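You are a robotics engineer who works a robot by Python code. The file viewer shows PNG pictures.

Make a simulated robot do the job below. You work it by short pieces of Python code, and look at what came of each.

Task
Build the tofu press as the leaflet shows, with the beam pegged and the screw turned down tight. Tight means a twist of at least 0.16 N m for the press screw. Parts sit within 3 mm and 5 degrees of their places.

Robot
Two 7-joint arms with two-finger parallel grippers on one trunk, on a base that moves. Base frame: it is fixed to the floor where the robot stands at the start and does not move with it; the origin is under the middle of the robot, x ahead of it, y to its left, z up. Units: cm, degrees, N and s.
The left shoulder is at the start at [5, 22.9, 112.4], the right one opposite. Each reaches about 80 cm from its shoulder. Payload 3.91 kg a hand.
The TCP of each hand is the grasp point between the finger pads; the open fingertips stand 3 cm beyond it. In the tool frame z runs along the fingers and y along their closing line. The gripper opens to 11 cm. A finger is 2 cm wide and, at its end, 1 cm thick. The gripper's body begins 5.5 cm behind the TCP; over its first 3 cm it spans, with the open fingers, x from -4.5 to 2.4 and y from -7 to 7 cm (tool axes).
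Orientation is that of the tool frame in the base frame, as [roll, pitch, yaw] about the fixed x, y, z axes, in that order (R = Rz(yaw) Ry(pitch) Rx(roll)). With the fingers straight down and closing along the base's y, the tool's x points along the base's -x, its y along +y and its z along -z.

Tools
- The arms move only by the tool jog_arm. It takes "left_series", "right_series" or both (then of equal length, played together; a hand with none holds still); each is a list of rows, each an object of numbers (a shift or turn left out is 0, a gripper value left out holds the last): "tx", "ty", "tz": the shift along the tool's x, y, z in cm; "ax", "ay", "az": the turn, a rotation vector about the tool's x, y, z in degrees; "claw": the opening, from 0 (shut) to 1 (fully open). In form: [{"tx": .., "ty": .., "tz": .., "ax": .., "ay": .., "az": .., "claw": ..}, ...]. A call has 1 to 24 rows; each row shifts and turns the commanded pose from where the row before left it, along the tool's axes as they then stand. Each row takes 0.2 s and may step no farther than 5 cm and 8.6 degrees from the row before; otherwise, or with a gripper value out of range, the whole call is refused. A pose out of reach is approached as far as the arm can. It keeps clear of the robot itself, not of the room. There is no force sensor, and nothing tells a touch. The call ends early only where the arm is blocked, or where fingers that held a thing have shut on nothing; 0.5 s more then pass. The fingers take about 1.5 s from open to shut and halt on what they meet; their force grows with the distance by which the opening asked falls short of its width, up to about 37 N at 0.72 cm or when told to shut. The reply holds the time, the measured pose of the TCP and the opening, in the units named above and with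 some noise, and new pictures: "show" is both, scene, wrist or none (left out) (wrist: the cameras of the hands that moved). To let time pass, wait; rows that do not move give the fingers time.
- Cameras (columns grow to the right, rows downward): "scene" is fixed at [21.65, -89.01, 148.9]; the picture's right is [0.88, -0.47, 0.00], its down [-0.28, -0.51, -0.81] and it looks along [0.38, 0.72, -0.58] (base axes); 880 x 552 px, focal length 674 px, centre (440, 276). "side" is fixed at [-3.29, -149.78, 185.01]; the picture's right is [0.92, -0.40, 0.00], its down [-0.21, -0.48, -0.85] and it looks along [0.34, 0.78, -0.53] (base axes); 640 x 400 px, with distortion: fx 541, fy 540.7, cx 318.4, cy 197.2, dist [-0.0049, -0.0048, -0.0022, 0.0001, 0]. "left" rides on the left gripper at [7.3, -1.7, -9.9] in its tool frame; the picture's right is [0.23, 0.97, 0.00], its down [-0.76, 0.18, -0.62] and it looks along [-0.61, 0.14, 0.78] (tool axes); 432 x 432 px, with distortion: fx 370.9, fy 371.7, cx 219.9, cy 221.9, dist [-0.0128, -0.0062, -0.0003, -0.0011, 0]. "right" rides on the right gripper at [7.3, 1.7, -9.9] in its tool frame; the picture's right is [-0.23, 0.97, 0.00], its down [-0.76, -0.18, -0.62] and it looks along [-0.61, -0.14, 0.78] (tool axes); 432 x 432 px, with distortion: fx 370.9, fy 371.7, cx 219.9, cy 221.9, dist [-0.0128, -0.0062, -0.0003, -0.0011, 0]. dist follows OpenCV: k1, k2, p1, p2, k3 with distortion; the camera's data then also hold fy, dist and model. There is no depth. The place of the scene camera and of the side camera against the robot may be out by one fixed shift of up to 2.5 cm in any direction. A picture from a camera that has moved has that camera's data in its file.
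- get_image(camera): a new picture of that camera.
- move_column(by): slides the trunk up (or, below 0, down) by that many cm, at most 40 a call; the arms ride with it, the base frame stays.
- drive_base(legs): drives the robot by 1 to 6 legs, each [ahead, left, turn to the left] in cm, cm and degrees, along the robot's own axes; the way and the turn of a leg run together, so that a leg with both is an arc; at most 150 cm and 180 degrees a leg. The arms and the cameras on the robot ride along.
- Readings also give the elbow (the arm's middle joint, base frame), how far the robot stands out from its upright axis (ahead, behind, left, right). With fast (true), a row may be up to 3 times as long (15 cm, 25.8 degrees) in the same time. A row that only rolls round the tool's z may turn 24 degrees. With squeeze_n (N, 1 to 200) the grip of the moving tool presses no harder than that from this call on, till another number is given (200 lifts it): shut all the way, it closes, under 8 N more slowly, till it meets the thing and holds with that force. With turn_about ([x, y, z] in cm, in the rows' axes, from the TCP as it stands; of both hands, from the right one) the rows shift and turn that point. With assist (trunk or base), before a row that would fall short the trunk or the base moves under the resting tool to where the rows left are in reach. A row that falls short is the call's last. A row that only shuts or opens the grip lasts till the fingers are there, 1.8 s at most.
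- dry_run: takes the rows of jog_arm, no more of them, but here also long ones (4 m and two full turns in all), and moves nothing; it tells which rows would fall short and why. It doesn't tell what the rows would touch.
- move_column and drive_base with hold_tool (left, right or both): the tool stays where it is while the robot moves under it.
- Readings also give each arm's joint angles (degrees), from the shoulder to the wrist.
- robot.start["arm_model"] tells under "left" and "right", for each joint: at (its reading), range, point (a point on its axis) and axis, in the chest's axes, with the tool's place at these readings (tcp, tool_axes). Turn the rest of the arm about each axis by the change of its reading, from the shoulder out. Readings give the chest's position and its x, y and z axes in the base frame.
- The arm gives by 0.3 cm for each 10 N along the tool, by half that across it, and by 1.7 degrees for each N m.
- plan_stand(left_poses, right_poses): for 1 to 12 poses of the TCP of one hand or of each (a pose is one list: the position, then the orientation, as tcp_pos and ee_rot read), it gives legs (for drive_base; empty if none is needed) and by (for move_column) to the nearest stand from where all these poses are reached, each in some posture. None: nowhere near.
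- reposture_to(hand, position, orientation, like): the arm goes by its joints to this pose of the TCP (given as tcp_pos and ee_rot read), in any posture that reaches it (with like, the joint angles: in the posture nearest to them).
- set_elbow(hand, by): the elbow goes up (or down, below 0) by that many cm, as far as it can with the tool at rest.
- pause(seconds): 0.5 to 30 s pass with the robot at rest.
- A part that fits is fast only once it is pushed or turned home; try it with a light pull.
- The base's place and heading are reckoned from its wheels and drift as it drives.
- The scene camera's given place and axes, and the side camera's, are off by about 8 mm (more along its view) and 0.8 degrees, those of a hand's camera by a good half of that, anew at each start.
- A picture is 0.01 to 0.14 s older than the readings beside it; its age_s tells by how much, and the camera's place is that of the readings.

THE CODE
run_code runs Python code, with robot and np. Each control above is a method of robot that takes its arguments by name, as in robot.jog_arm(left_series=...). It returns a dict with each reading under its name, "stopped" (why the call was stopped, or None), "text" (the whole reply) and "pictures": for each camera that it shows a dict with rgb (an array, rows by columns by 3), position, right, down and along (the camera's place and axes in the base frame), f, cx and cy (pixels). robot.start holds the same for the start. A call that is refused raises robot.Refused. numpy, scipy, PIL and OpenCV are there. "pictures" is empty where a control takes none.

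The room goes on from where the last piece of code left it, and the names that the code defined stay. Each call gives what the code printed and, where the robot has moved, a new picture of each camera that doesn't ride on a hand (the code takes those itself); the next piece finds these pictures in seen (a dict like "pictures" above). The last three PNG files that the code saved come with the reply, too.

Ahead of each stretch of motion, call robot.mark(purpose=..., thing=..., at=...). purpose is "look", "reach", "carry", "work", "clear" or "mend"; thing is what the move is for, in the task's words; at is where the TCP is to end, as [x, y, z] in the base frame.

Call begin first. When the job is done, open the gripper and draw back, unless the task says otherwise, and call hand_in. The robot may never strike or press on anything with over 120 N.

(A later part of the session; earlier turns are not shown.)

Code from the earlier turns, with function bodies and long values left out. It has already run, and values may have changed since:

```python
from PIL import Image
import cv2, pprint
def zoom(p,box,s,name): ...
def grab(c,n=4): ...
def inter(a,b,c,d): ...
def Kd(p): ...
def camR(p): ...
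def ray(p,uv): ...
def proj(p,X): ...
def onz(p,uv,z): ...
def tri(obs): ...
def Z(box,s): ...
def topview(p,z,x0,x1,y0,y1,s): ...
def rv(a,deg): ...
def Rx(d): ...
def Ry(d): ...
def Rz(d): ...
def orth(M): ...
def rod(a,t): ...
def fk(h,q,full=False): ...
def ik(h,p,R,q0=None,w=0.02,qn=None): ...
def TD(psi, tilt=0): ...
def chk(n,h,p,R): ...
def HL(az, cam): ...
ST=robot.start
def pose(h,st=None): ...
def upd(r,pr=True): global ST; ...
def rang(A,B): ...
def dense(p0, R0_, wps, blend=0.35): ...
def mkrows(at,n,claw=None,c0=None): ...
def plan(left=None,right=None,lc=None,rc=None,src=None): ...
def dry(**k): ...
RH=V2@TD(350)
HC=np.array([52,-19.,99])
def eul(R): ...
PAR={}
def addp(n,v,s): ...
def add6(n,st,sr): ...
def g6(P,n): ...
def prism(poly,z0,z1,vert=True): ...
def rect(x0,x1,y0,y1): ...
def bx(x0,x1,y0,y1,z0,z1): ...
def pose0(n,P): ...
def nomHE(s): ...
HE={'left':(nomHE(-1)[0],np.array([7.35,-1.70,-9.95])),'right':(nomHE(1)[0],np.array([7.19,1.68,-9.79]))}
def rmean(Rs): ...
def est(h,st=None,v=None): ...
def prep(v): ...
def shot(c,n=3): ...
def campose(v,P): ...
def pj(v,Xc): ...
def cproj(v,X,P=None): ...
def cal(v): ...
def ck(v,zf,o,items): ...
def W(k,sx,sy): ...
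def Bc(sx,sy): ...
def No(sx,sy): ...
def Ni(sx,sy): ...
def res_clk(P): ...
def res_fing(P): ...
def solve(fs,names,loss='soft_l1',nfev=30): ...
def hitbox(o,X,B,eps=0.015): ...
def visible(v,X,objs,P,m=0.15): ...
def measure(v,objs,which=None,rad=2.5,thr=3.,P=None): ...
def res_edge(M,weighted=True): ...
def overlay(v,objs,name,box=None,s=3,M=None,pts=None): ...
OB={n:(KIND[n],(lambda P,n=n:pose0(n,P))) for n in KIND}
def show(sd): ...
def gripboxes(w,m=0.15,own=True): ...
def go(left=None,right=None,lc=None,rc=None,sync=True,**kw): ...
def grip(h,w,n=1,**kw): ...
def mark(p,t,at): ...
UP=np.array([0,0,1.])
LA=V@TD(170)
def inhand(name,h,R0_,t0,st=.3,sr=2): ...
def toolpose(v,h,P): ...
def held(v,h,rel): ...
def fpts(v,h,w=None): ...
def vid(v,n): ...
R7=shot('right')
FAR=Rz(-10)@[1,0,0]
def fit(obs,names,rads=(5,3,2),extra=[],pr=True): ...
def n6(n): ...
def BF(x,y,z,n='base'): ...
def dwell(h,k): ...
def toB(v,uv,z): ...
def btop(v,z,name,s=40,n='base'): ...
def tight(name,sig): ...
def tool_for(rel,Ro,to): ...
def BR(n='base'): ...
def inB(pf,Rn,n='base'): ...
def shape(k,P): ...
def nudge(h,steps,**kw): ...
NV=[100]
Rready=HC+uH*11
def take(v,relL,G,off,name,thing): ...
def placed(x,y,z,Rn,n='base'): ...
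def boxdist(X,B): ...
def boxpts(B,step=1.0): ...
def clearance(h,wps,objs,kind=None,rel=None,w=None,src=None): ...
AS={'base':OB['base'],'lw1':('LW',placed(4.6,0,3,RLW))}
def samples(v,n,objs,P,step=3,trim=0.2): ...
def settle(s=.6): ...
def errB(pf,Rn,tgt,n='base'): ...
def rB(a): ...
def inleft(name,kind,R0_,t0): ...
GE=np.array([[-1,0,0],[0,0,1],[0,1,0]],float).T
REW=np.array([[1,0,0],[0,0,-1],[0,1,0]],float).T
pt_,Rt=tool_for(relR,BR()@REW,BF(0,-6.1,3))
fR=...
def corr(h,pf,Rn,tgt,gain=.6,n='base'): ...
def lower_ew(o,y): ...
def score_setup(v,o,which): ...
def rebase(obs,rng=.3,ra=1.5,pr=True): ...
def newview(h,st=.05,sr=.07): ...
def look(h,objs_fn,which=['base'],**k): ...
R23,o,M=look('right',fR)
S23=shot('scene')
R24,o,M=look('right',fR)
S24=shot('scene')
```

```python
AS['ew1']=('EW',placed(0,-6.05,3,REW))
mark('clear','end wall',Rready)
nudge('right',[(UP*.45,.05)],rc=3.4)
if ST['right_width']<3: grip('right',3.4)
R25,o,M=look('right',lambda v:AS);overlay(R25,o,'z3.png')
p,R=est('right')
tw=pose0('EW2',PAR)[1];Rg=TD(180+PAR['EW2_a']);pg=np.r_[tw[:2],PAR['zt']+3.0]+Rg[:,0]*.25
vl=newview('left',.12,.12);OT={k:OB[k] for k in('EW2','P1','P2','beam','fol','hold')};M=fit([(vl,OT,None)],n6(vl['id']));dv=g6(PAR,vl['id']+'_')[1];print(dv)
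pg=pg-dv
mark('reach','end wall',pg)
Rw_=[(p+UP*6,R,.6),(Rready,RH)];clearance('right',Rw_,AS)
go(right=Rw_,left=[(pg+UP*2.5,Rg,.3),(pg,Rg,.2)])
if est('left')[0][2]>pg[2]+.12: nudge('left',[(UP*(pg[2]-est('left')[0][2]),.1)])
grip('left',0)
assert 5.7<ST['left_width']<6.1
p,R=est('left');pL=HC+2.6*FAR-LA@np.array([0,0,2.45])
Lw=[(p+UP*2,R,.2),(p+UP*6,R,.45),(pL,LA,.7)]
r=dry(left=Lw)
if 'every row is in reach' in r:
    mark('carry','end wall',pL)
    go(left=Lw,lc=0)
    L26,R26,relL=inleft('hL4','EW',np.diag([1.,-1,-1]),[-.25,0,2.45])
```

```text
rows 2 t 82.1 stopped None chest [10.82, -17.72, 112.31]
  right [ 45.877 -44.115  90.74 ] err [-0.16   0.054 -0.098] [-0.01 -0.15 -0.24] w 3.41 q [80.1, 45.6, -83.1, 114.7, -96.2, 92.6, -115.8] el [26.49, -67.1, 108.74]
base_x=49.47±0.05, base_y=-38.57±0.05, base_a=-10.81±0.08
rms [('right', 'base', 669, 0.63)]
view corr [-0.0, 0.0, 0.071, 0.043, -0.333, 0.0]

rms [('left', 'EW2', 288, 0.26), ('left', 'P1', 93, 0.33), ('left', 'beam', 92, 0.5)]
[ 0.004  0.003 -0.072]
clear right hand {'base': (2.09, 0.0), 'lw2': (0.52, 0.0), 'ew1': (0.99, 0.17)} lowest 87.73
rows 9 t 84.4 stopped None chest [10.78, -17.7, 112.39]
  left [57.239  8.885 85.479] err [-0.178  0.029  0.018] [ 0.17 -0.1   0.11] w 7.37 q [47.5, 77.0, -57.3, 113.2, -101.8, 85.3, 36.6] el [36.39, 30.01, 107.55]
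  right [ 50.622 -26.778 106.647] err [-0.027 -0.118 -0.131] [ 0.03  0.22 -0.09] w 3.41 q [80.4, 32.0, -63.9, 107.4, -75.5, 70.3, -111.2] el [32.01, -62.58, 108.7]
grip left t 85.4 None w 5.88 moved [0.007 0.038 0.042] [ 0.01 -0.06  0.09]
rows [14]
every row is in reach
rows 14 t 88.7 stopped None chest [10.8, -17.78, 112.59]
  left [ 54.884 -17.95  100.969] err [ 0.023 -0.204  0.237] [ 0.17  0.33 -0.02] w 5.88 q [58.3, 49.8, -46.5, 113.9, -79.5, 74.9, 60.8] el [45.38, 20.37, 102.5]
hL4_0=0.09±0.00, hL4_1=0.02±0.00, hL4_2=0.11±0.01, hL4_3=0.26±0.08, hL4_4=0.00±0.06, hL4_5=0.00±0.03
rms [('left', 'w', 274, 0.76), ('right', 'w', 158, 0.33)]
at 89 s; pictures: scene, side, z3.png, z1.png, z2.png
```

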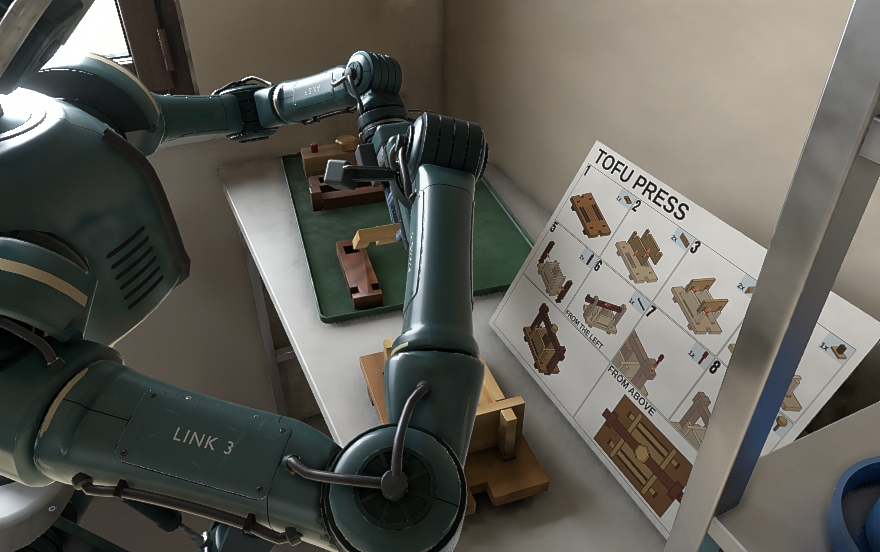

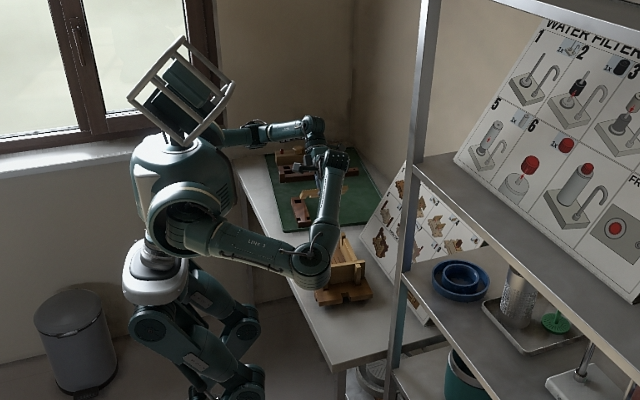

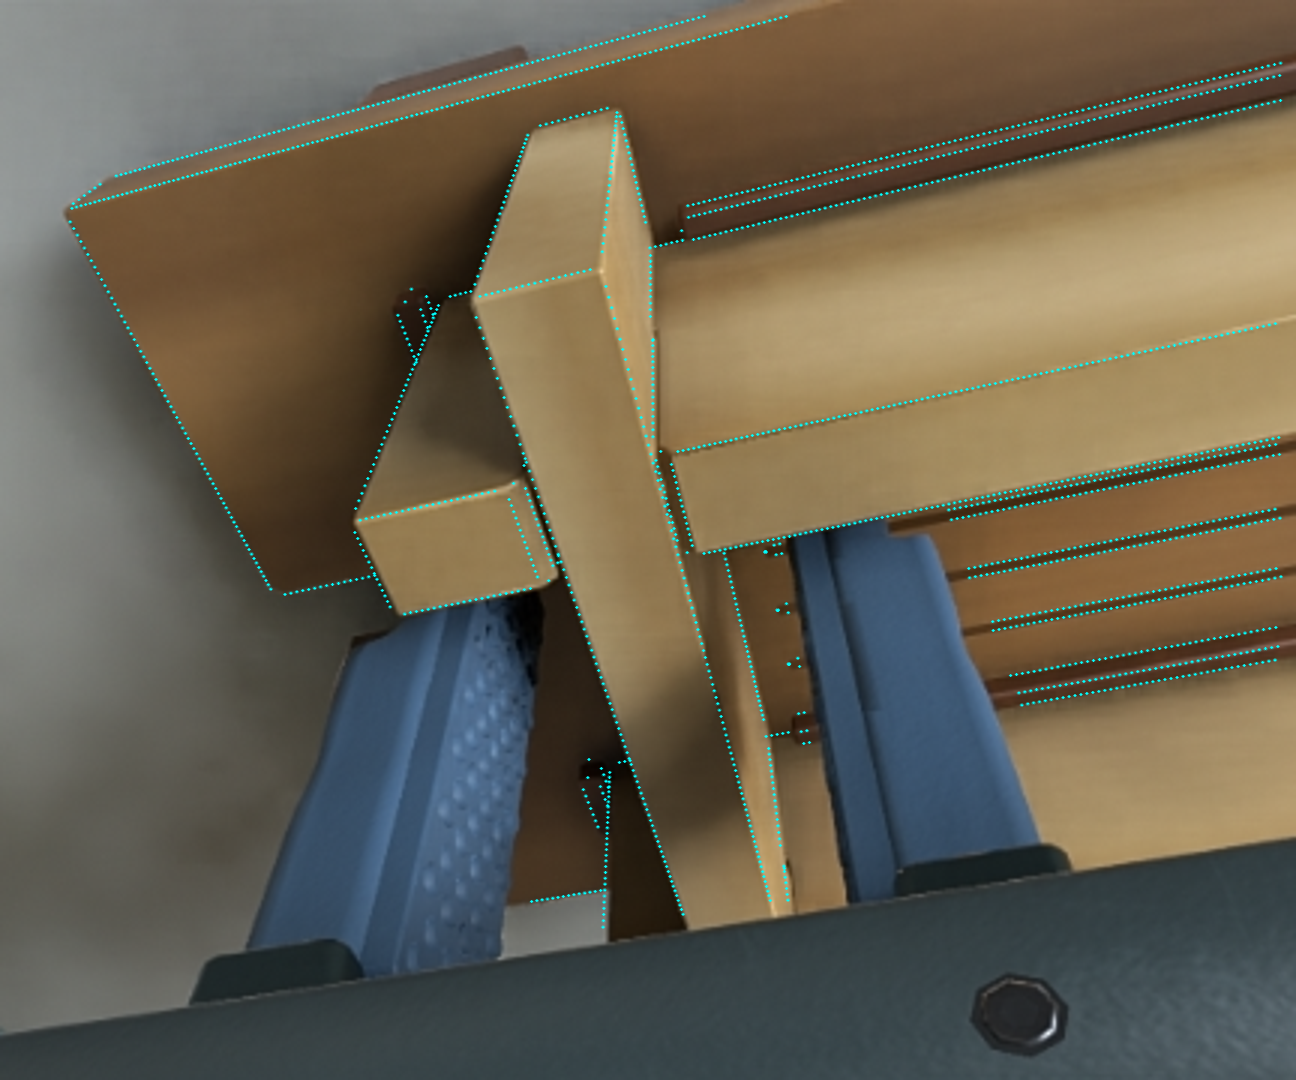

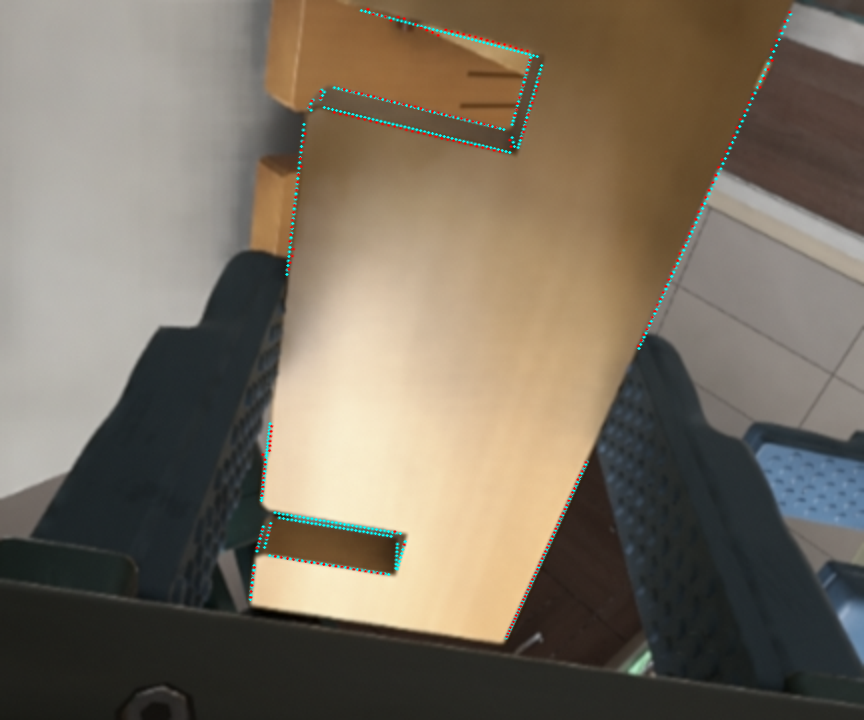

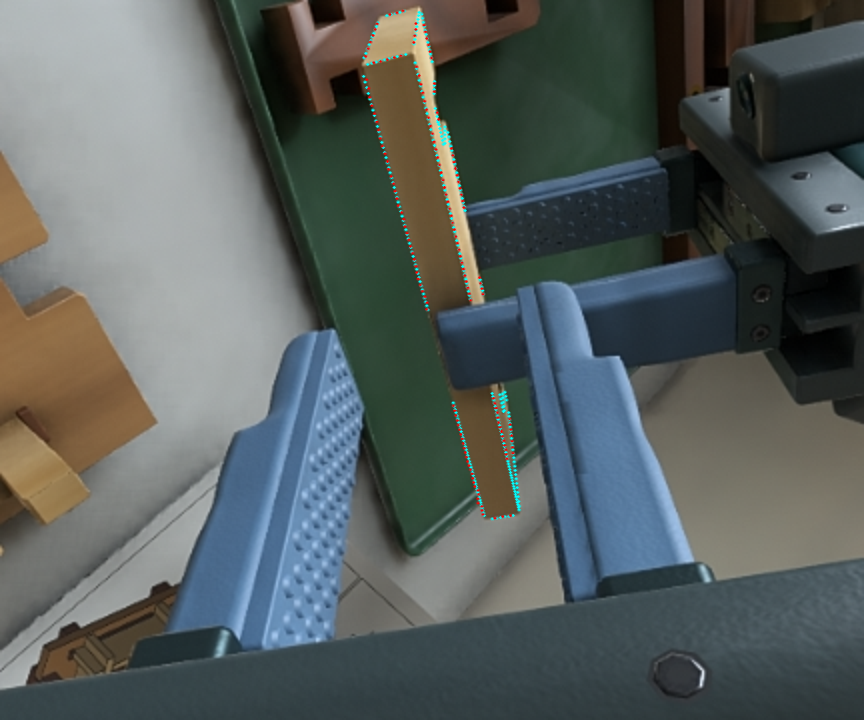

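```python
relR=take(L26,relL,GE,[-2.45,-2.4,0],'hR4','end wall')
pt_,Rt=tool_for(relR,BR()@REW,BF(0,6.15,3))
pl_,Rl_=est('left');Rg=TD(180+PAR['fol_a'],14);pg=pose0('fol',PAR)[1]+UP*6.6-Rz(PAR['fol_a'])@[.3,0,0]
Lw=[(pl_-Rl_[:,2]*5,Rl_,.6),(pg-Rg[:,2]*7,Rg,.85)]
Rw_=[dwell('right',2),(pt_+UP*9.5,Rt,.8),(pt_+UP*6.6,Rt,.25)]
OT.pop('EW2');clearance('right',Rw_,AS,'EW',relR);clearance('left',Lw,OT)
r=dry(left=Lw+[(pg,Rg)],right=Rw_)
if 'every row is in reach' in r:
    mark('carry','end wall',pt_)
    go(left=Lw,right=Rw_,lc=(6.2,.4))
    fR=lambda v:dict(AS,w=('EW',held(v,'right',relR)))
    R27,o,M=look('right',fR);M+=fit([(R27,o,['w'])],['hR4_0','hR4_2'],rads=(4,2));inB(o['w'][1],REW)
    overlay(R27,o,'z1.png',M=M)
```

```text
rows 5 t 90.0 stopped None chest [10.81, -17.77, 112.59]
  right [ 51.758 -20.889 100.825] err [ 0.019  0.117 -0.06 ] [ 0.14  0.15 -0.04] w 3.41 q [75.6, 23.8, -70.3, 104.8, -85.2, 63.1, -108.8] el [34.36, -58.99, 105.76]
in right hand [-2.325 -0.043  2.378] [ 0.075 -0.096 -0.087]
grip right t 91.0 None w 1.16 moved [ 0.02  -0.084  0.011] [-0.12 -0.04 -0.07]
grip left t 91.8 None w 8.16 moved [-0.031  0.006 -0.   ] [-0.21 -0.51  0.03]
clear right hand {'lw2': (3.06, 1.0)} lowest 94.15
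clear right part {'lw1': (0.65, 1.0), 'lw2': (0.65, 1.0)} lowest 91.76
clear left hand {'fol': (3.58, 0.97)} lowest 92.63
rows [16, 16]
every row is in reach
rows 15 t 95.3 stopped None chest [10.79, -17.79, 112.59]
  left [75.095 27.698 95.539] err [-0.31   0.184 -0.242] [0.06 0.39 0.01] w 6.15 q [65.8, 66.8, -46.4, 57.4, -106.7, 89.0, -12.3] el [41.41, 26.77, 108.39]
  right [ 48.357 -32.2    97.232] err [ 0.012 -0.101  0.085] [ 0.03 -0.26  0.  ] w 1.16 q [91.0, 23.9, -84.4, 106.5, -87.6, 95.4, -101.4] el [35.24, -58.96, 113.33]
base_x=49.40±0.05, base_y=-38.65±0.05, base_a=-10.38±0.08
rms [('right', 'base', 324, 0.43)]
view corr [0.0, 0.0, -0.053, -0.09, -0.122, 0.001]
hR4_0=-0.07±0.00, hR4_2=-0.06±0.01
rms [('right', 'w', 138, 0.78)]
in base: [0.248 6.168 9.735] [ 0.01 -0.41 -0.39]
at 95 s; pictures: scene, side, z1.png
```

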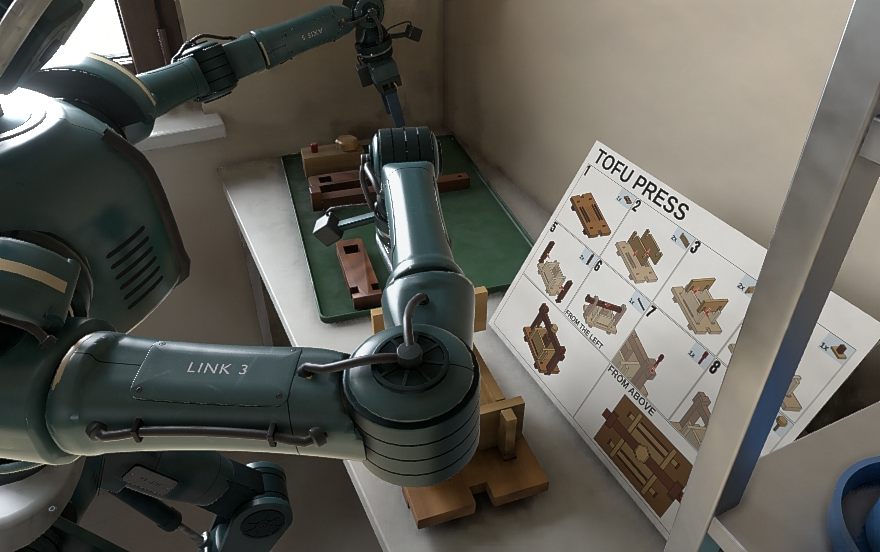

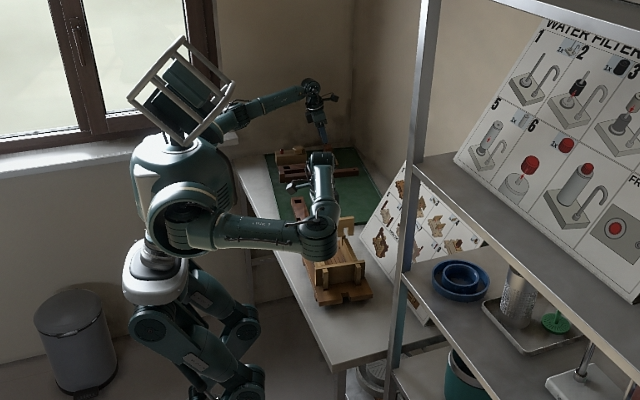

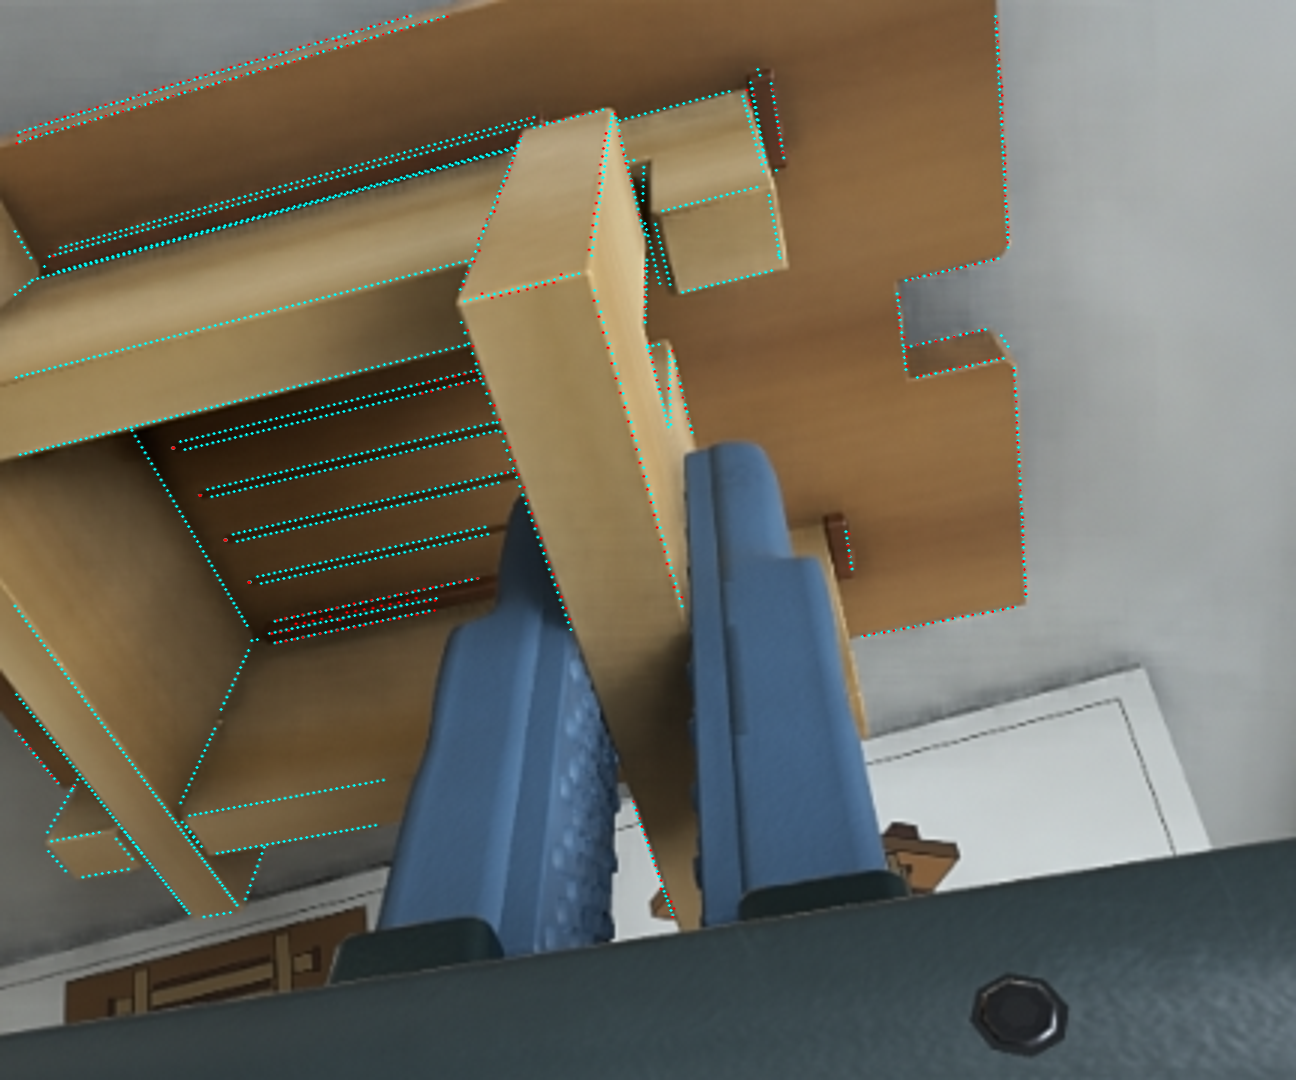

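```python
d,dR=corr('right',o['w'][1],REW,[0,6.17,9.25],gain=.4)
nudge('right',[(d,.05,dR)])
R28,o,M=look('right',fR);inB(o['w'][1],REW)
e,a=errB(o['w'][1],REW,[0,6.17,3])
assert abs(e[0])<.2 and abs(e[1])<.2
nudge('right',[(BR()@[-e[0]*.7,-e[1]*.7,-.15],.05),(-UP*(e[2]-.15-3.35),.22),(-UP*.75,.07)])
R29,o,M=look('right',fR);inB(o['w'][1],REW)
e,a=errB(o['w'][1],REW,[0,6.17,3])
if e[2]<2.8:
    mark('work','end wall',pt_)
    nudge('right',[(-UP*(e[2]-.4),.2),(-UP*.7,.07)])
    R29,o,M=look('right',fR);inB(o['w'][1],REW)
overlay(R29,o,'z1.png')
L29=newview('left',.12,.12);M=fit([(L29,OT,None)],n6(L29['id']));print(g6(PAR,L29['id']+'_')[1]);overlay(L29,OT,'z2.png')
```

```text
rows 3 t 96.3 stopped None chest [10.8, -17.79, 112.59]
  right [ 48.026 -32.204  96.77 ] err [-0.082 -0.144  0.102] [-0.03 -0.43 -0.13] w 1.16 q [90.6, 24.1, -84.8, 107.2, -88.1, 95.0, -101.0] el [35.1, -59.16, 112.91]
base_x=49.39±0.05, base_y=-38.66±0.05, base_a=-10.39±0.08
rms [('right', 'base', 383, 0.49)]
view corr [-0.0, 0.0, -0.068, -0.055, -0.293, 0.0]
in base: [-0.032  6.133  9.241] [ 0.04 -0.63 -0.39]
rows 7 t 98.1 stopped None chest [10.8, -17.79, 112.59]
  right [ 48.173 -32.254  93.159] err [ 0.038 -0.216  0.131] [-0.28 -0.25 -0.02] w 1.16 q [87.2, 24.1, -87.6, 107.1, -92.2, 92.2, -101.4] el [35.02, -59.24, 111.01]
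base_x=49.42±0.05, base_y=-38.65±0.05, base_a=-10.41±0.08
rms [('right', 'base', 436, 0.39)]
view corr [-0.0, -0.0, -0.049, 0.055, -0.339, -0.0]
in base: [0.057 6.102 5.659] [-0.15 -0.48 -0.26]
rows 5 t 99.3 stopped None chest [10.85, -17.68, 112.46]
  right [ 48.313 -32.194  90.615] err [ 0.179 -0.156  0.546] [-0.39 -0.2  -0.1 ] w 1.16 q [85.9, 24.0, -90.6, 106.6, -94.3, 89.3, -101.5] el [35.03, -58.92, 110.27]
base_x=49.48±0.05, base_y=-38.63±0.05, base_a=-10.47±0.08
rms [('right', 'base', 568, 0.57)]
view corr [-0.0, -0.0, -0.055, -0.031, -0.306, 0.0]
in base: [0.062 6.12  3.132] [-0.33 -0.44 -0.27]

rms [('left', 'P2', 138, 0.38), ('left', 'beam', 111, 0.29), ('left', 'fol', 312, 0.64), ('left', 'hold', 79, 0.52)]
[-0.041  0.105 -0.096]
at 99 s; pictures: scene, side, z1.png, z2.png
```

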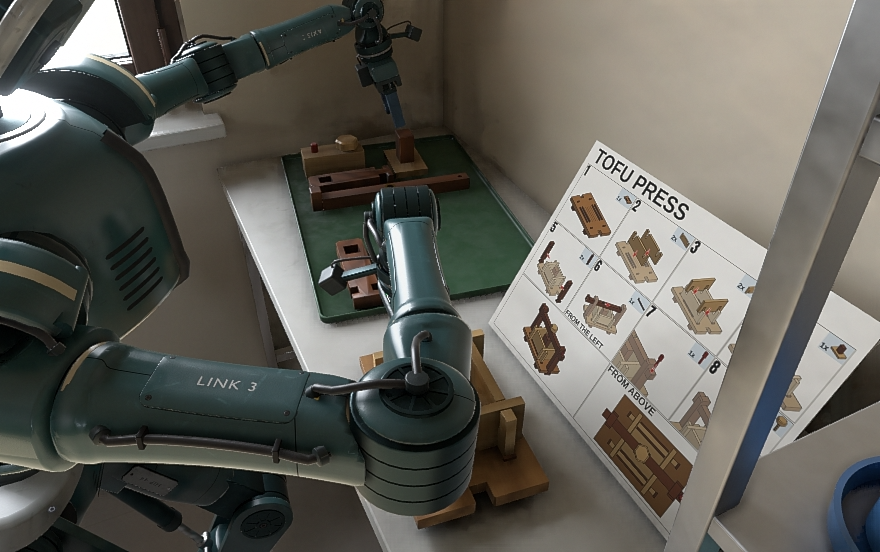

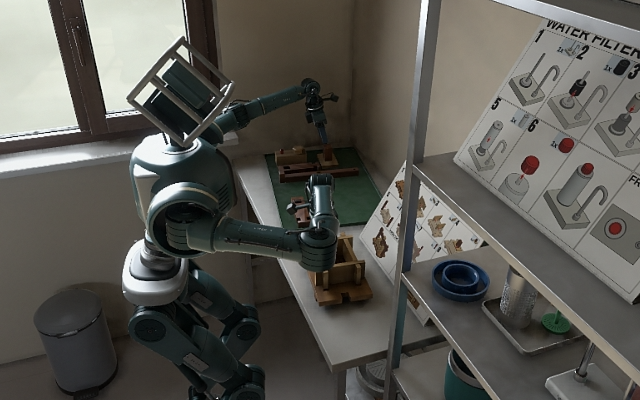

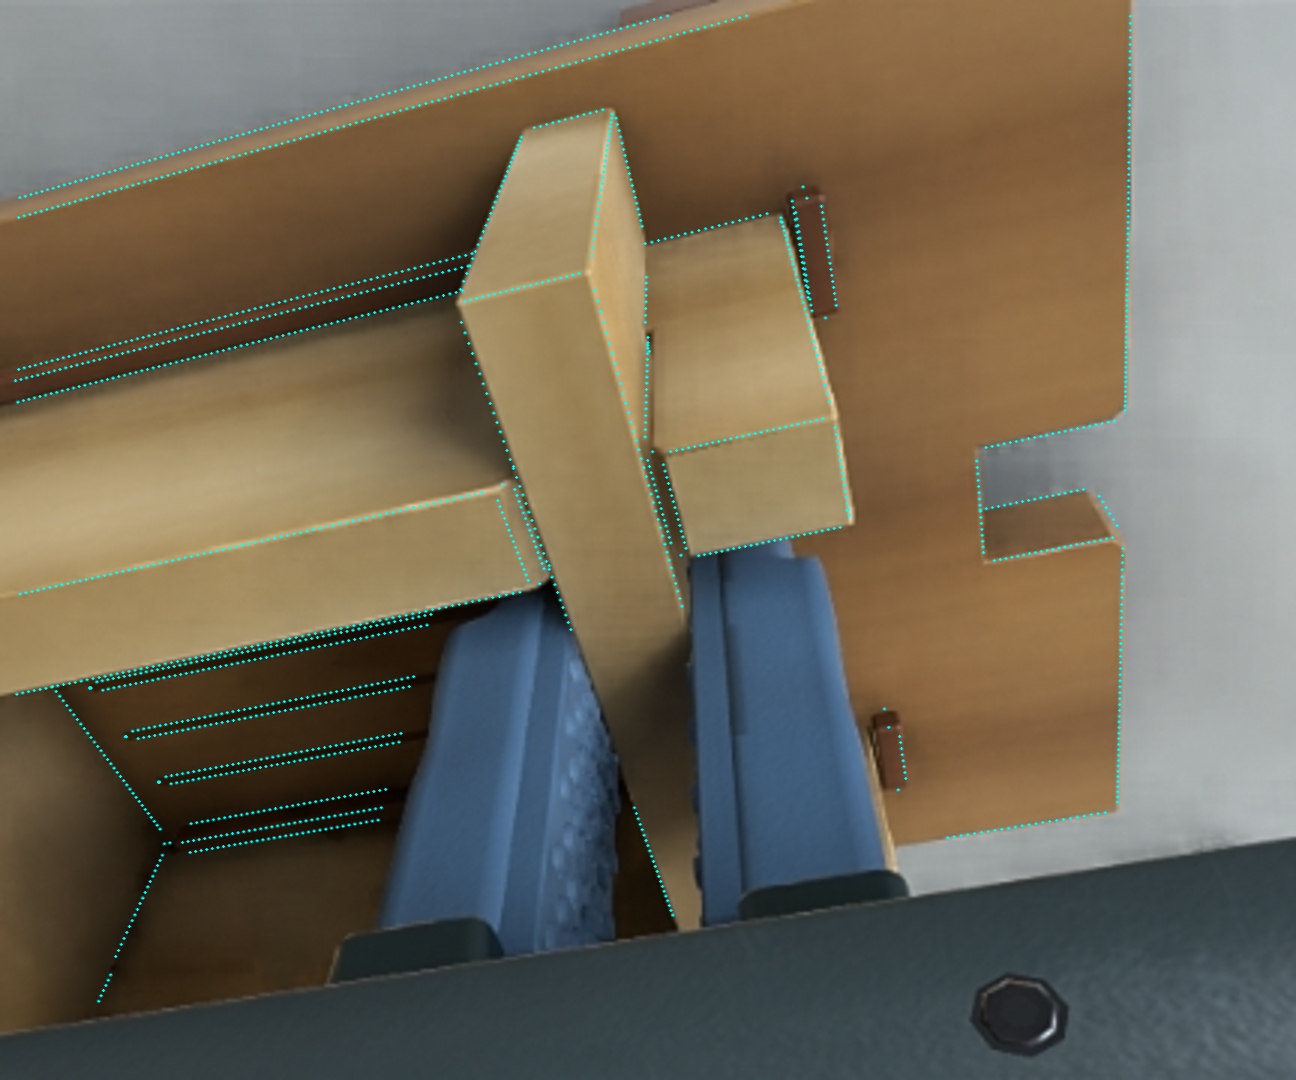

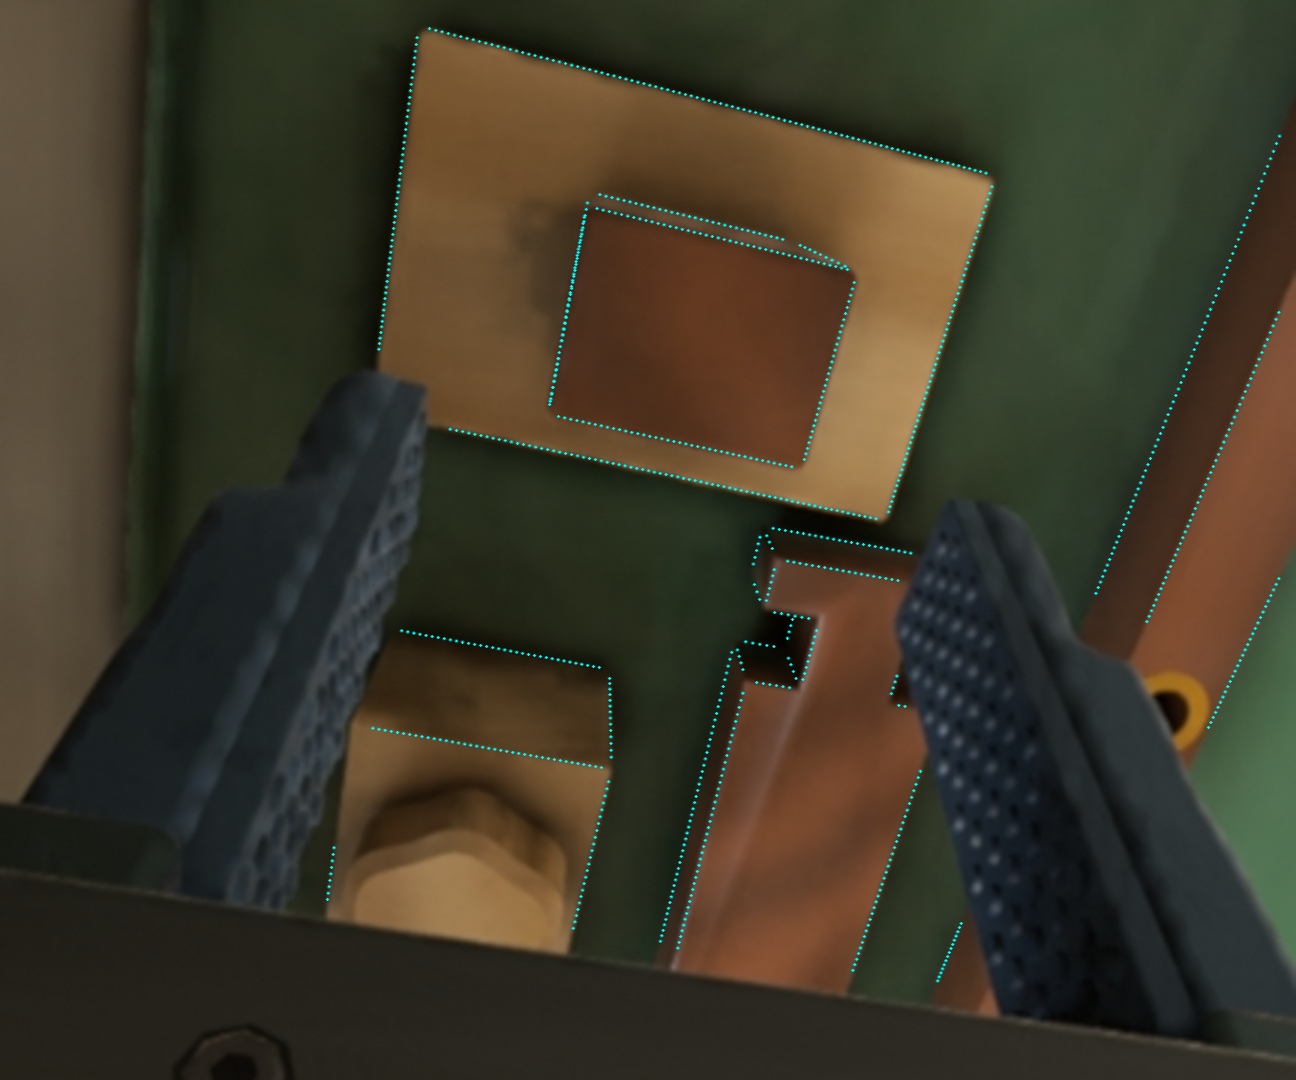

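```python
AS['ew2']=('EW',placed(0,6.15,3,REW))
def aim(az,el,roll=0): # fingers toward az, el below level; roll 0: camera on the left
    return Rz(az)@Ry(el)@Rx(roll)@HL(0,1)
RPK=aim(58,10,0);pPK=np.array([34.3,-52.5,93.])
def fake(h,p,R):
    v=dict(R29 if h=='right' else L29);v.pop('id');v['tool']=dict(v['tool']);v['tool'][h]=(p,R);return v
v=fake('right',pPK,RPK);print(campose(v,PAR)[1])
for n,q in dict(notchR=(0,-11.9,0),app=(-2.2,-15.5,-2),holeR=(0,-11.9,10.3),peg=(0,-13.9,15),screw=(0,0,12),screwtop=(0,0,19),holeL=(0,11.9,10.3),notchL=(-2,11.9,0)).items(): print(n,cproj(v,BF(*q)))
chk('park','right',pPK,RPK)
p,R=est('right')
Rw_=[(p+UP*6.5,R,.6),((p+pPK)/2+UP*7,rmean([R,RPK])),(pPK,RPK)];clearance('right',Rw_,AS,w=3.4);clearance('right',Rw_[1:],AS,w=11,src=Rw_[0][:2])
r=dry(right=Rw_)
```

```text
[ 23.014 -56.425  96.519]
notchR [167.879 256.247]
app [118.721 295.194]
holeR [312.379 248.868]
peg [394.554 275.295]
screw [327.092 111.164]
screwtop [423.77   97.096]
holeL [300.284  23.168]
notchL [193.039  27.219]
park       r [ 22.  99. -63. 118.   9.  51. 136.] err 0.00 elbow [  2. -71. 116.]
clear right hand {'base': (1.99, 0.0), 'lw2': (0.67, 0.1), 'ew1': (2.49, 0.7), 'ew2': (1.02, 0.1)} lowest 86.53
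clear right hand {'base': (3.18, 0.88), 'lw2': (1.36, 0.42), 'ew1': (1.29, 0.4)} lowest 85.98
rows [14]
right hand would fall short: row 13, 14 (row 13: joint 3, 7 at its end (1 is at the shoulder); short by 2.6 cm and 8.0 degrees; another posture of the arm reaches the last pose; with assist the robot looks for a place from which the rows are in reach)
at 99 s; pictures: scene, side
```

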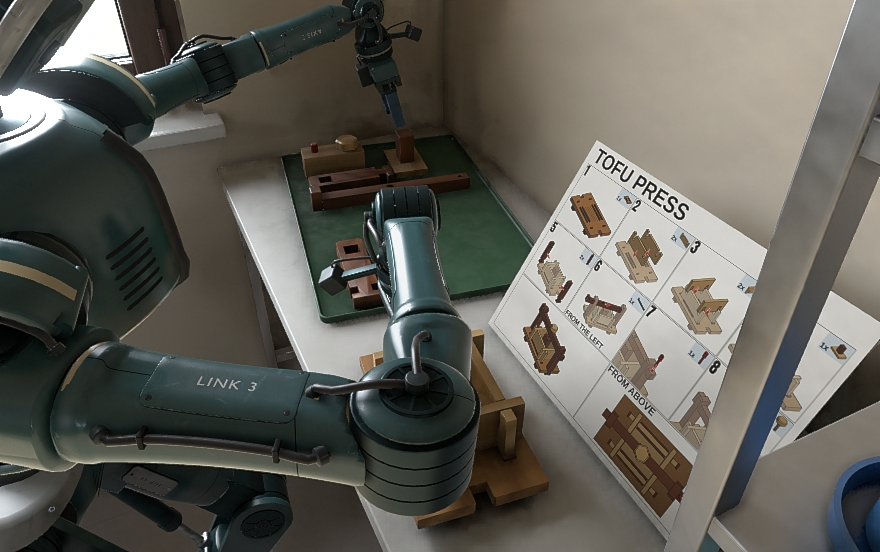

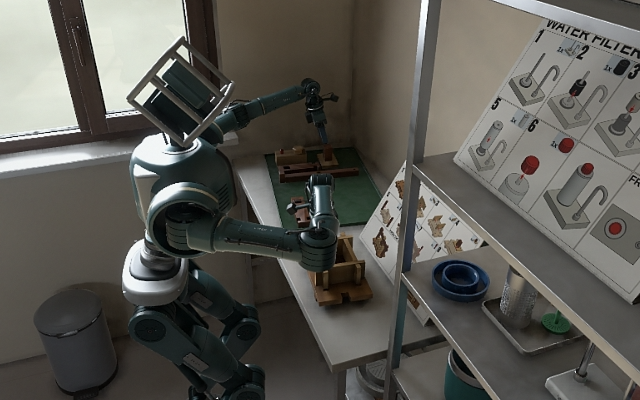

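```python
KP=np.array([BF(*q) for q in[(-2.2,-11,0),(-2.2,-13,0),(-2.2,-15.5,-2.7),(-2.2,-15.5,1),(0,-13,10.3),(0,-13.9,14),(0,-10.8,10.3),(0,0,12),(0,0,8),(-7.5,-13,0),(-5,0,6),(0,0,17),(0,11,10.3),(-7.5,0,0)]])
wk=np.array([3,3,2,2,2,2,2,2,2,1,1,1,1,1])
def from_cam(h,pc,tgt,roll,vpix=-8):
    f=np.array(tgt)-pc;f/=np.linalg.norm(f);r_=np.cross(f,UP);r_/=np.linalg.norm(r_)
    Rc=np.c_[r_,np.cross(f,r_),f]@Rz(roll)@Rx(vpix);R=Rc@HE[h][0].T
    return pc-R@HE[h][1],R
qcur=np.array(ST['right_joint angles']);res=[]
G11=boxpts(gripboxes(11,0,False),1.5)
for pc in([24,-57,95],[26,-60,95],[28,-63,95],[24,-54,99],[26,-60,99]):
  for roll in range(-180,180,30):
    p,R=from_cam('right',np.array(pc,float),BF(0,-7,5.5),roll)
    q,e,el=ik('right',p,R,q0=qcur,qn=qcur);v=fake('right',p,R);v['st']=dict(v['st'],right_width=11)
    vis=visible(v,KP,{},PAR);X=G11@R.T+p;low=X[X[:,0]>34][:,2].min() if (X[:,0]>34).any() else 99
    if e<.05 and rang(R,est('right')[1])<150: print(pc,roll,p.round(0),q.round(0),el.round(0),''.join(map(str,vis.astype(int))),'rot',round(rang(R,est('right')[1])),'low',round(low))
```

```text
[24, -57, 95] -150 [ 35. -52.  94.] [   4.  119.  -41.  135. -163.  -21. -101.] [  3. -68. 126.] 11111011111101 rot 63 low 90
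[24, -57, 95] -90 [ 35. -53.  93.] [   2.  100.  -44.  116. -163.  -52.  -58.] [  3. -71. 116.] 11011111101111 rot 83 low 86
[24, -57, 95] -60 [ 35. -53.  92.] [  47.   91.  -94.  112. -155.  -60.  -42.] [  3. -71. 111.] 11011011111101 rot 104 low 83
[24, -57, 95] -30 [ 35. -53.  92.] [  37.   87.  -94.  113. -138.  -68.  -34.] [  4. -71. 110.] 11001111111011 rot 128 low 87
[26, -60, 95] -180 [ 36. -53.  94.] [   5.  120.  -39.  139. -163.   -9. -129.] [  3. -68. 127.] 11011111111011 rot 75 low 91
[26, -60, 95] -150 [ 37. -54.  94.] [  -8.  121.  -30.  127. -163.  -32. -102.] [  7. -68. 127.] 11111011111101 rot 66 low 90
[26, -60, 95] -90 [ 37. -55.  93.] [ -11.   37.   24.  107.  -58.   89. -171.] [  2. -59.  88.] 11011111111111 rot 83 low 86
[26, -60, 95] -60 [ 37. -55.  92.] [ -23.   52.   11.  104.  -28.   71. -171.] [ -2. -64.  95.] 11011011101111 rot 102 low 83
[26, -60, 95] -30 [ 36. -54.  92.] [  41.   85.  -93.  106. -146.  -71.  -22.] [  5. -72. 109.] 11011111111011 rot 125 low 84
[26, -60, 95] 0 [ 36. -54.  92.] [  34.   85.  -93.  113. -130.  -71.  -12.] [  4. -71. 108.] 11011111101110 rot 149 low 86
[28, -63, 95] -180 [ 37. -55.  94.] [  -3.  123.  -32.  131. -163.  -21. -132.] [  6. -68. 128.] 11011111111011 rot 80 low 91
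[28, -63, 95] -150 [ 38. -56.  94.] [ -18.  124.  -22.  118. -163.  -43. -105.] [ 10. -68. 128.] 11111011111111 rot 71 low 90
[28, -63, 95] -90 [ 38. -56.  93.] [   0.   36.   21.   98.  -60.  101. -171.] [  7. -60.  88.] 11011111111011 rot 82 low 86
[28, -63, 95] -60 [ 38. -56.  92.] [ -11.   56.    2.   95.  -26.   80. -171.] [  2. -66.  95.] 11111011101111 rot 100 low 82
[28, -63, 95] -30 [ 37. -56.  92.] [ -17.   68.  -14.   97.    4.   71. -171.] [  1. -68. 100.] 11011111111111 rot 122 low 82
[28, -63, 95] 0 [ 37. -55.  92.] [ -16.   79.  -32.  105.   33.   67. -171.] [  2. -70. 105.] 11011111111110 rot 145 low 85
[28, -63, 95] 150 [ 37. -54.  94.] [  24.  113.  -56.  141. -158.    1. -171.] [ -1. -68. 122.] 11011011111010 rot 97 low 88
[24, -54, 99] -120 [ 36. -51.  96.] [ 142.  120. -143.  133.  -68.   59. -171.] [ -5. -66. 100.] 11101011111010 rot 60 low 89
[24, -54, 99] -90 [ 35. -51.  95.] [ 133.  120. -146.  127.  -45.   50. -171.] [ -6. -65. 101.] 11011111101101 rot 78 low 88
[24, -54, 99] -60 [ 35. -51.  95.] [  50.  100.  -94.  125. -154.  -45.  -38.] [ -1. -70. 114.] 11011011111101 rot 102 low 88
[24, -54, 99] -30 [ 35. -51.  94.] [  41.   96.  -97.  127. -131.  -53.  -40.] [  1. -71. 113.] 11001011101011 rot 127 low 89
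at 99 s; pictures: none, as the robot has not moved
```

```python
import io,contextlib
def okdry(**k):
    with contextlib.redirect_stdout(io.StringIO()): r=dry(**k)
    return 'every row is in reach' in r, r['text']
p0,R0_=est('right')
for pc in([26,-52,97],[28,-56,97],[30,-60,97],[33,-64,97],[26,-52,101],[28,-56,101],[30,-60,101],[33,-64,101],[26,-56,104]):
  for roll in (-165,-135,-105,-75):
    p,R=from_cam('right',np.array(pc,float),BF(0,-9,4.5),roll)
    v=fake('right',p,R);v['st']=dict(v['st'],right_width=11);vis=visible(v,KP,{},PAR)
    ok,tx=okdry(right=[(p0+UP*6.5,R0_,.6),((p0+p)/2+UP*8,rmean([R0_,R])),(p,R)])
    print(pc,roll,p.round(0),''.join(map(str,vis.astype(int))),ok,tx[30:95])
```

```text
[26, -52, 97] -165 [ 38. -50.  94.] 11111011110001 False ow 8, 9, 10 (row 8: joint 4 at its end (1 is at the shoulder); sh
[26, -52, 97] -135 [ 38. -51.  94.] 11111010111000 True 
[26, -52, 97] -105 [ 38. -51.  94.] 11011011110000 True 
[26, -52, 97] -75 [ 37. -51.  93.] 11111011100000 False ow 14, 15 (row 14: joint 3, 7 at its end (1 is at the shoulder); 
[28, -56, 97] -165 [ 39. -52.  94.] 11111011110001 False ow 10 (row 10: joint 7 at its end (1 is at the shoulder); short b
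[28, -56, 97] -135 [ 39. -52.  94.] 11111010111000 False ow 10 (row 10: joint 7 at its end (1 is at the shoulder); short b
[28, -56, 97] -105 [ 39. -53.  93.] 11011011111000 False ow 11, 12 (row 11: joint 7 at its end (1 is at the shoulder); sho
[28, -56, 97] -75 [ 39. -53.  93.] 11111011100000 False ow 12 (row 12: joint 7 at its end (1 is at the shoulder); short b
[30, -60, 97] -165 [ 40. -53.  94.] 11111011110011 False ow 10, 11 (row 10: joint 7 at its end (1 is at the shoulder); sho
[30, -60, 97] -135 [ 40. -54.  94.] 11111011111000 False ow 10 (row 10: joint 7 at its end (1 is at the shoulder); short b
[30, -60, 97] -105 [ 40. -54.  93.] 11111010111010 True 
[30, -60, 97] -75 [ 40. -55.  93.] 11011011111101 True 
[33, -64, 97] -165 [ 41. -55.  94.] 11111011111011 False ow 10, 11, 12, 13 (row 10: joint 7 at its end (1 is at the should
[33, -64, 97] -135 [ 42. -56.  94.] 11111011111101 False ow 10, 11, 12 (row 10: joint 7 at its end (1 is at the shoulder);
[33, -64, 97] -105 [ 42. -56.  94.] 11111110111011 False ow 12 (row 12: joint 6, 7 at its end (1 is at the shoulder); shor
[33, -64, 97] -75 [ 42. -56.  93.] 11011011111111 True 
[26, -52, 101] -165 [ 37. -50.  97.] 11111011110001 False ow 9 (row 9: joint 4 at its end (1 is at the shoulder); short by 
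[26, -52, 101] -135 [ 37. -51.  96.] 11111010111000 True 
[26, -52, 101] -105 [ 37. -51.  96.] 11011011111000 True 
[26, -52, 101] -75 [ 37. -51.  95.] 11111111100001 True 
[28, -56, 101] -165 [ 39. -52.  97.] 11111011110001 False ow 10 (row 10: joint 7 at its end (1 is at the shoulder); short b
[28, -56, 101] -135 [ 39. -52.  96.] 11111010111000 True 
[28, -56, 101] -105 [ 39. -53.  96.] 11011011111010 True 
[28, -56, 101] -75 [ 38. -53.  95.] 11111111101001 True 
[30, -60, 101] -165 [ 40. -54.  97.] 11111011110011 False ow 10, 11 (row 10: joint 7 at its end (1 is at the shoulder); sho
[30, -60, 101] -135 [ 40. -54.  96.] 11111011111001 False ow 10 (row 10: joint 7 at its end (1 is at the shoulder); short b
[30, -60, 101] -105 [ 40. -55.  96.] 11011110111010 True 
[30, -60, 101] -75 [ 39. -55.  95.] 11111111111101 True 
[33, -64, 101] -165 [ 41. -56.  97.] 11111011111011 False ow 10, 11, 12 (row 10: joint 7 at its end (1 is at the shoulder);
[33, -64, 101] -135 [ 41. -56.  96.] 11111011111101 False ow 9, 10, 11 (row 9: joint 7 at its end (1 is at the shoulder); s
[33, -64, 101] -105 [ 41. -57.  96.] 11111110111011 True 
[33, -64, 101] -75 [ 41. -57.  95.] 11011011111111 True 
[26, -56, 104] -165 [ 36. -52.  99.] 11111111110001 True 
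[26, -56, 104] -135 [ 37. -53.  98.] 11111010111001 True 
[26, -56, 104] -105 [ 36. -53.  98.] 11011111111010 True 
[26, -56, 104] -75 [ 36. -54.  97.] 11111111101001 True
at 99 s; pictures: scene, side
```

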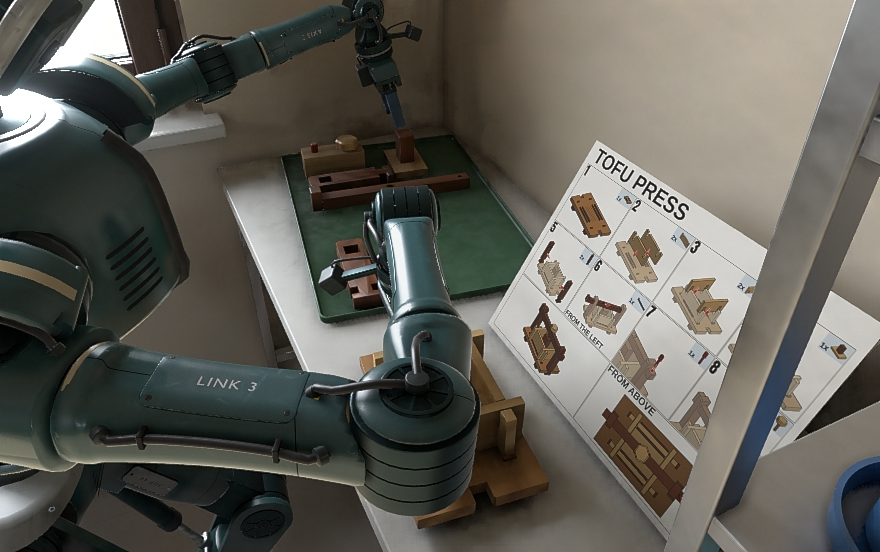

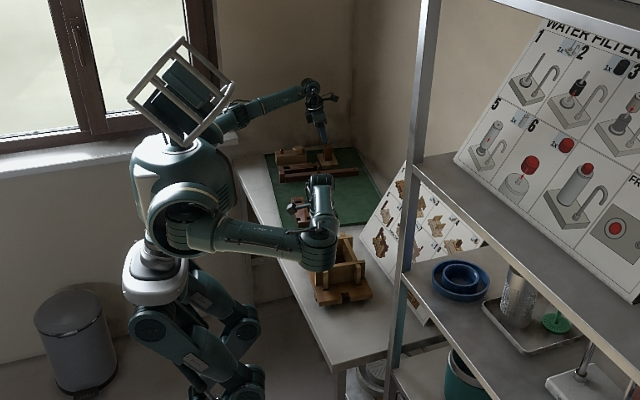

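```python
def gripboxes(w,m=0.15,own=True):
    B=[] if own else [bx(-2.6-m,2.6+m,-7.3,7.3,-12.8,-5.4),bx(-4.6,0,-1.7,1.7,-9.6,-5.7),bx(2,10,-3.8,3.8,-12.8,-7.9),bx(-4.2,4.2,-4.2,4.2,-24,-12.8)]
    for s in(1,-1):
        B+=[bx(-1-m,1+m,s*(w/2-m*.5),s*(w/2+1.05+m),-6,3+m),bx(-1-m,1+m,s*w/2,s*(w/2+1.5+m),-6,0.7),bx(-1.2,1.2,s*w/2,s*(w/2+1.7),-6,-4)]
    return np.array(B)
def drawgrip(v,h,name,box,s):
    im=np.array(Image.fromarray(v['rgb']).crop(box).resize((int((box[2]-box[0])*s),int((box[3]-box[1])*s)),Image.BICUBIC));im=np.clip((im/255.)**.7*270,0,255).astype(np.uint8);p,R=v['tool'][h]
    for lo,hi in gripboxes(v['st'][h+'_width'],0,False)[:4]:
        for e in prism(rect(lo[0],hi[0],lo[1],hi[1]),lo[2],hi[2]):
            a,b=((cproj(v,np.array(e)@R.T+p)-box[:2])*s).astype(int);cv2.line(im,tuple(map(int,a)),tuple(map(int,b)),(255,255,0),1)
    Image.fromarray(im).save(name)
drawgrip(R7,'left','z1.png',(200,0,432,200),4)
S30=shot('scene');drawgrip(S30,'left','z2.png',(330,0,450,140),7)
def postgrip(t,s): # tool pose in the post's frame; t tilt from the face normal toward the foot, s place of the pads' middle
    c,n=np.cos(np.radians(t)),np.sin(np.radians(t));z=np.array([0,-n,-c]);x=np.array([0,-c,n]);R=np.c_[x,np.cross(z,x),z]
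    tip=np.array([0,s-.45,-1.1+.1+n]);return tip-3*z,R
def relof(p,R): return lambda P:(R.T,-R.T@p)
RPO=np.array([[-1,0,0],[0,0,1],[0,1,0]],float).T  # post upright, gripped face toward +y of the base
g1=postgrip(52,9.2);pP,RP=tool_for(relof(*g1),BR()@RPO,BF(0,-11.9,-2.78));print(pP);chk('P1p','left',pP,RP)
GL=lambda p,R,w:boxpts(gripboxes(w,0,False))@R.T+p
LP=[GL(pP,RP,7),GL(pP-BR()@[0,3.5,0],RP,4.4),GL(BF(0,-13.9,15),TD(100,15),4),GL(BF(0,0,15),TD(40),8),GL(BF(0,0,15),TD(80),8),GL(BF(0,0,6.6),TD(170,14),6)]
for pc in([30,-60,101],[28,-60,100],[28,-62,100],[30,-63,100],[27,-58,101]):
  for roll in (-90,-75,-65):
    p,R=from_cam('right',np.array(pc,float),BF(0,-9,4.5),roll)
    v=fake('right',p,R);v['st']=dict(v['st'],right_width=11);vis=visible(v,KP,{},PAR)
    s=dict(S30);s['tool']=v['tool'];s['st']=v['st']
    ok,tx=okdry(right=[(p0+UP*6.5,R0_,.6),((p0+p)/2+UP*8,rmean([R0_,R])),(p,R)])
    print(pc,roll,p.round(0),''.join(map(str,vis.astype(int))),''.join(map(str,visible(s,KP,{},PAR).astype(int))),ok,[round(float(boxdist((X-p)@R,gripboxes(11,0,False)).min()),1) for X in LP])
```

```text
[ 47.617 -48.724  93.499]
P1p        l [  65.   -5.  -67.   80. -113.   71.  169.] err 0.00 elbow [ 48.  -8. 100.]
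[30, -60, 101] -90 [ 40. -55.  95.] 11011111111011 00001111101111 True [3.5, 0.3, 1.1, 8.1, 8.1, 5.3]
[30, -60, 101] -75 [ 39. -55.  95.] 11111111111101 00001111101111 True [4.1, 1.2, 0.1, 8.4, 8.4, 6.1]
[30, -60, 101] -65 [ 39. -55.  95.] 11111011101001 00001111101111 True [4.6, 1.7, 0.0, 8.6, 8.6, 6.9]
[28, -60, 100] -90 [ 38. -55.  95.] 11011111111111 00011111101111 False [4.3, 1.1, 2.3, 9.0, 8.9, 6.4]
[28, -60, 100] -75 [ 38. -55.  95.] 11111111111101 00001111101111 False [5.5, 2.0, 1.4, 9.2, 9.1, 7.2]
[28, -60, 100] -65 [ 38. -55.  95.] 11111011101001 00001111101111 False [6.0, 2.7, 1.1, 9.4, 9.4, 7.9]
[28, -62, 100] -90 [ 38. -56.  95.] 11011111111111 00001111101111 True [5.8, 2.4, 2.8, 9.4, 9.4, 7.7]
[28, -62, 100] -75 [ 38. -57.  95.] 11111111111101 00001111101111 False [6.7, 3.3, 2.1, 9.8, 9.7, 8.5]
[28, -62, 100] -65 [ 38. -57.  95.] 11111011101101 00001111111111 False [6.7, 4.0, 1.7, 10.0, 10.0, 9.1]
[30, -63, 100] -90 [ 39. -57.  95.] 11011111111111 00001111111111 True [5.6, 2.2, 1.7, 9.2, 9.2, 7.4]
[30, -63, 100] -75 [ 39. -57.  95.] 11011111111111 00001111111111 True [5.9, 3.0, 1.0, 9.5, 9.5, 8.1]
[30, -63, 100] -65 [ 39. -57.  95.] 11111011111101 00001111111111 True [6.2, 3.2, 0.5, 9.7, 9.7, 8.8]
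[27, -58, 101] -90 [ 37. -54.  96.] 11011111111101 11111111101111 True [3.7, 0.6, 2.7, 8.5, 8.4, 5.8]
[27, -58, 101] -75 [ 37. -54.  95.] 11111111101101 01111111101111 True [4.8, 1.4, 1.6, 8.7, 8.6, 6.6]
[27, -58, 101] -65 [ 37. -54.  95.] 11111011101001 10111111101111 True [5.6, 2.2, 1.4, 8.8, 8.8, 7.3]
at 99 s; pictures: scene, side, z1.png, z2.png
```

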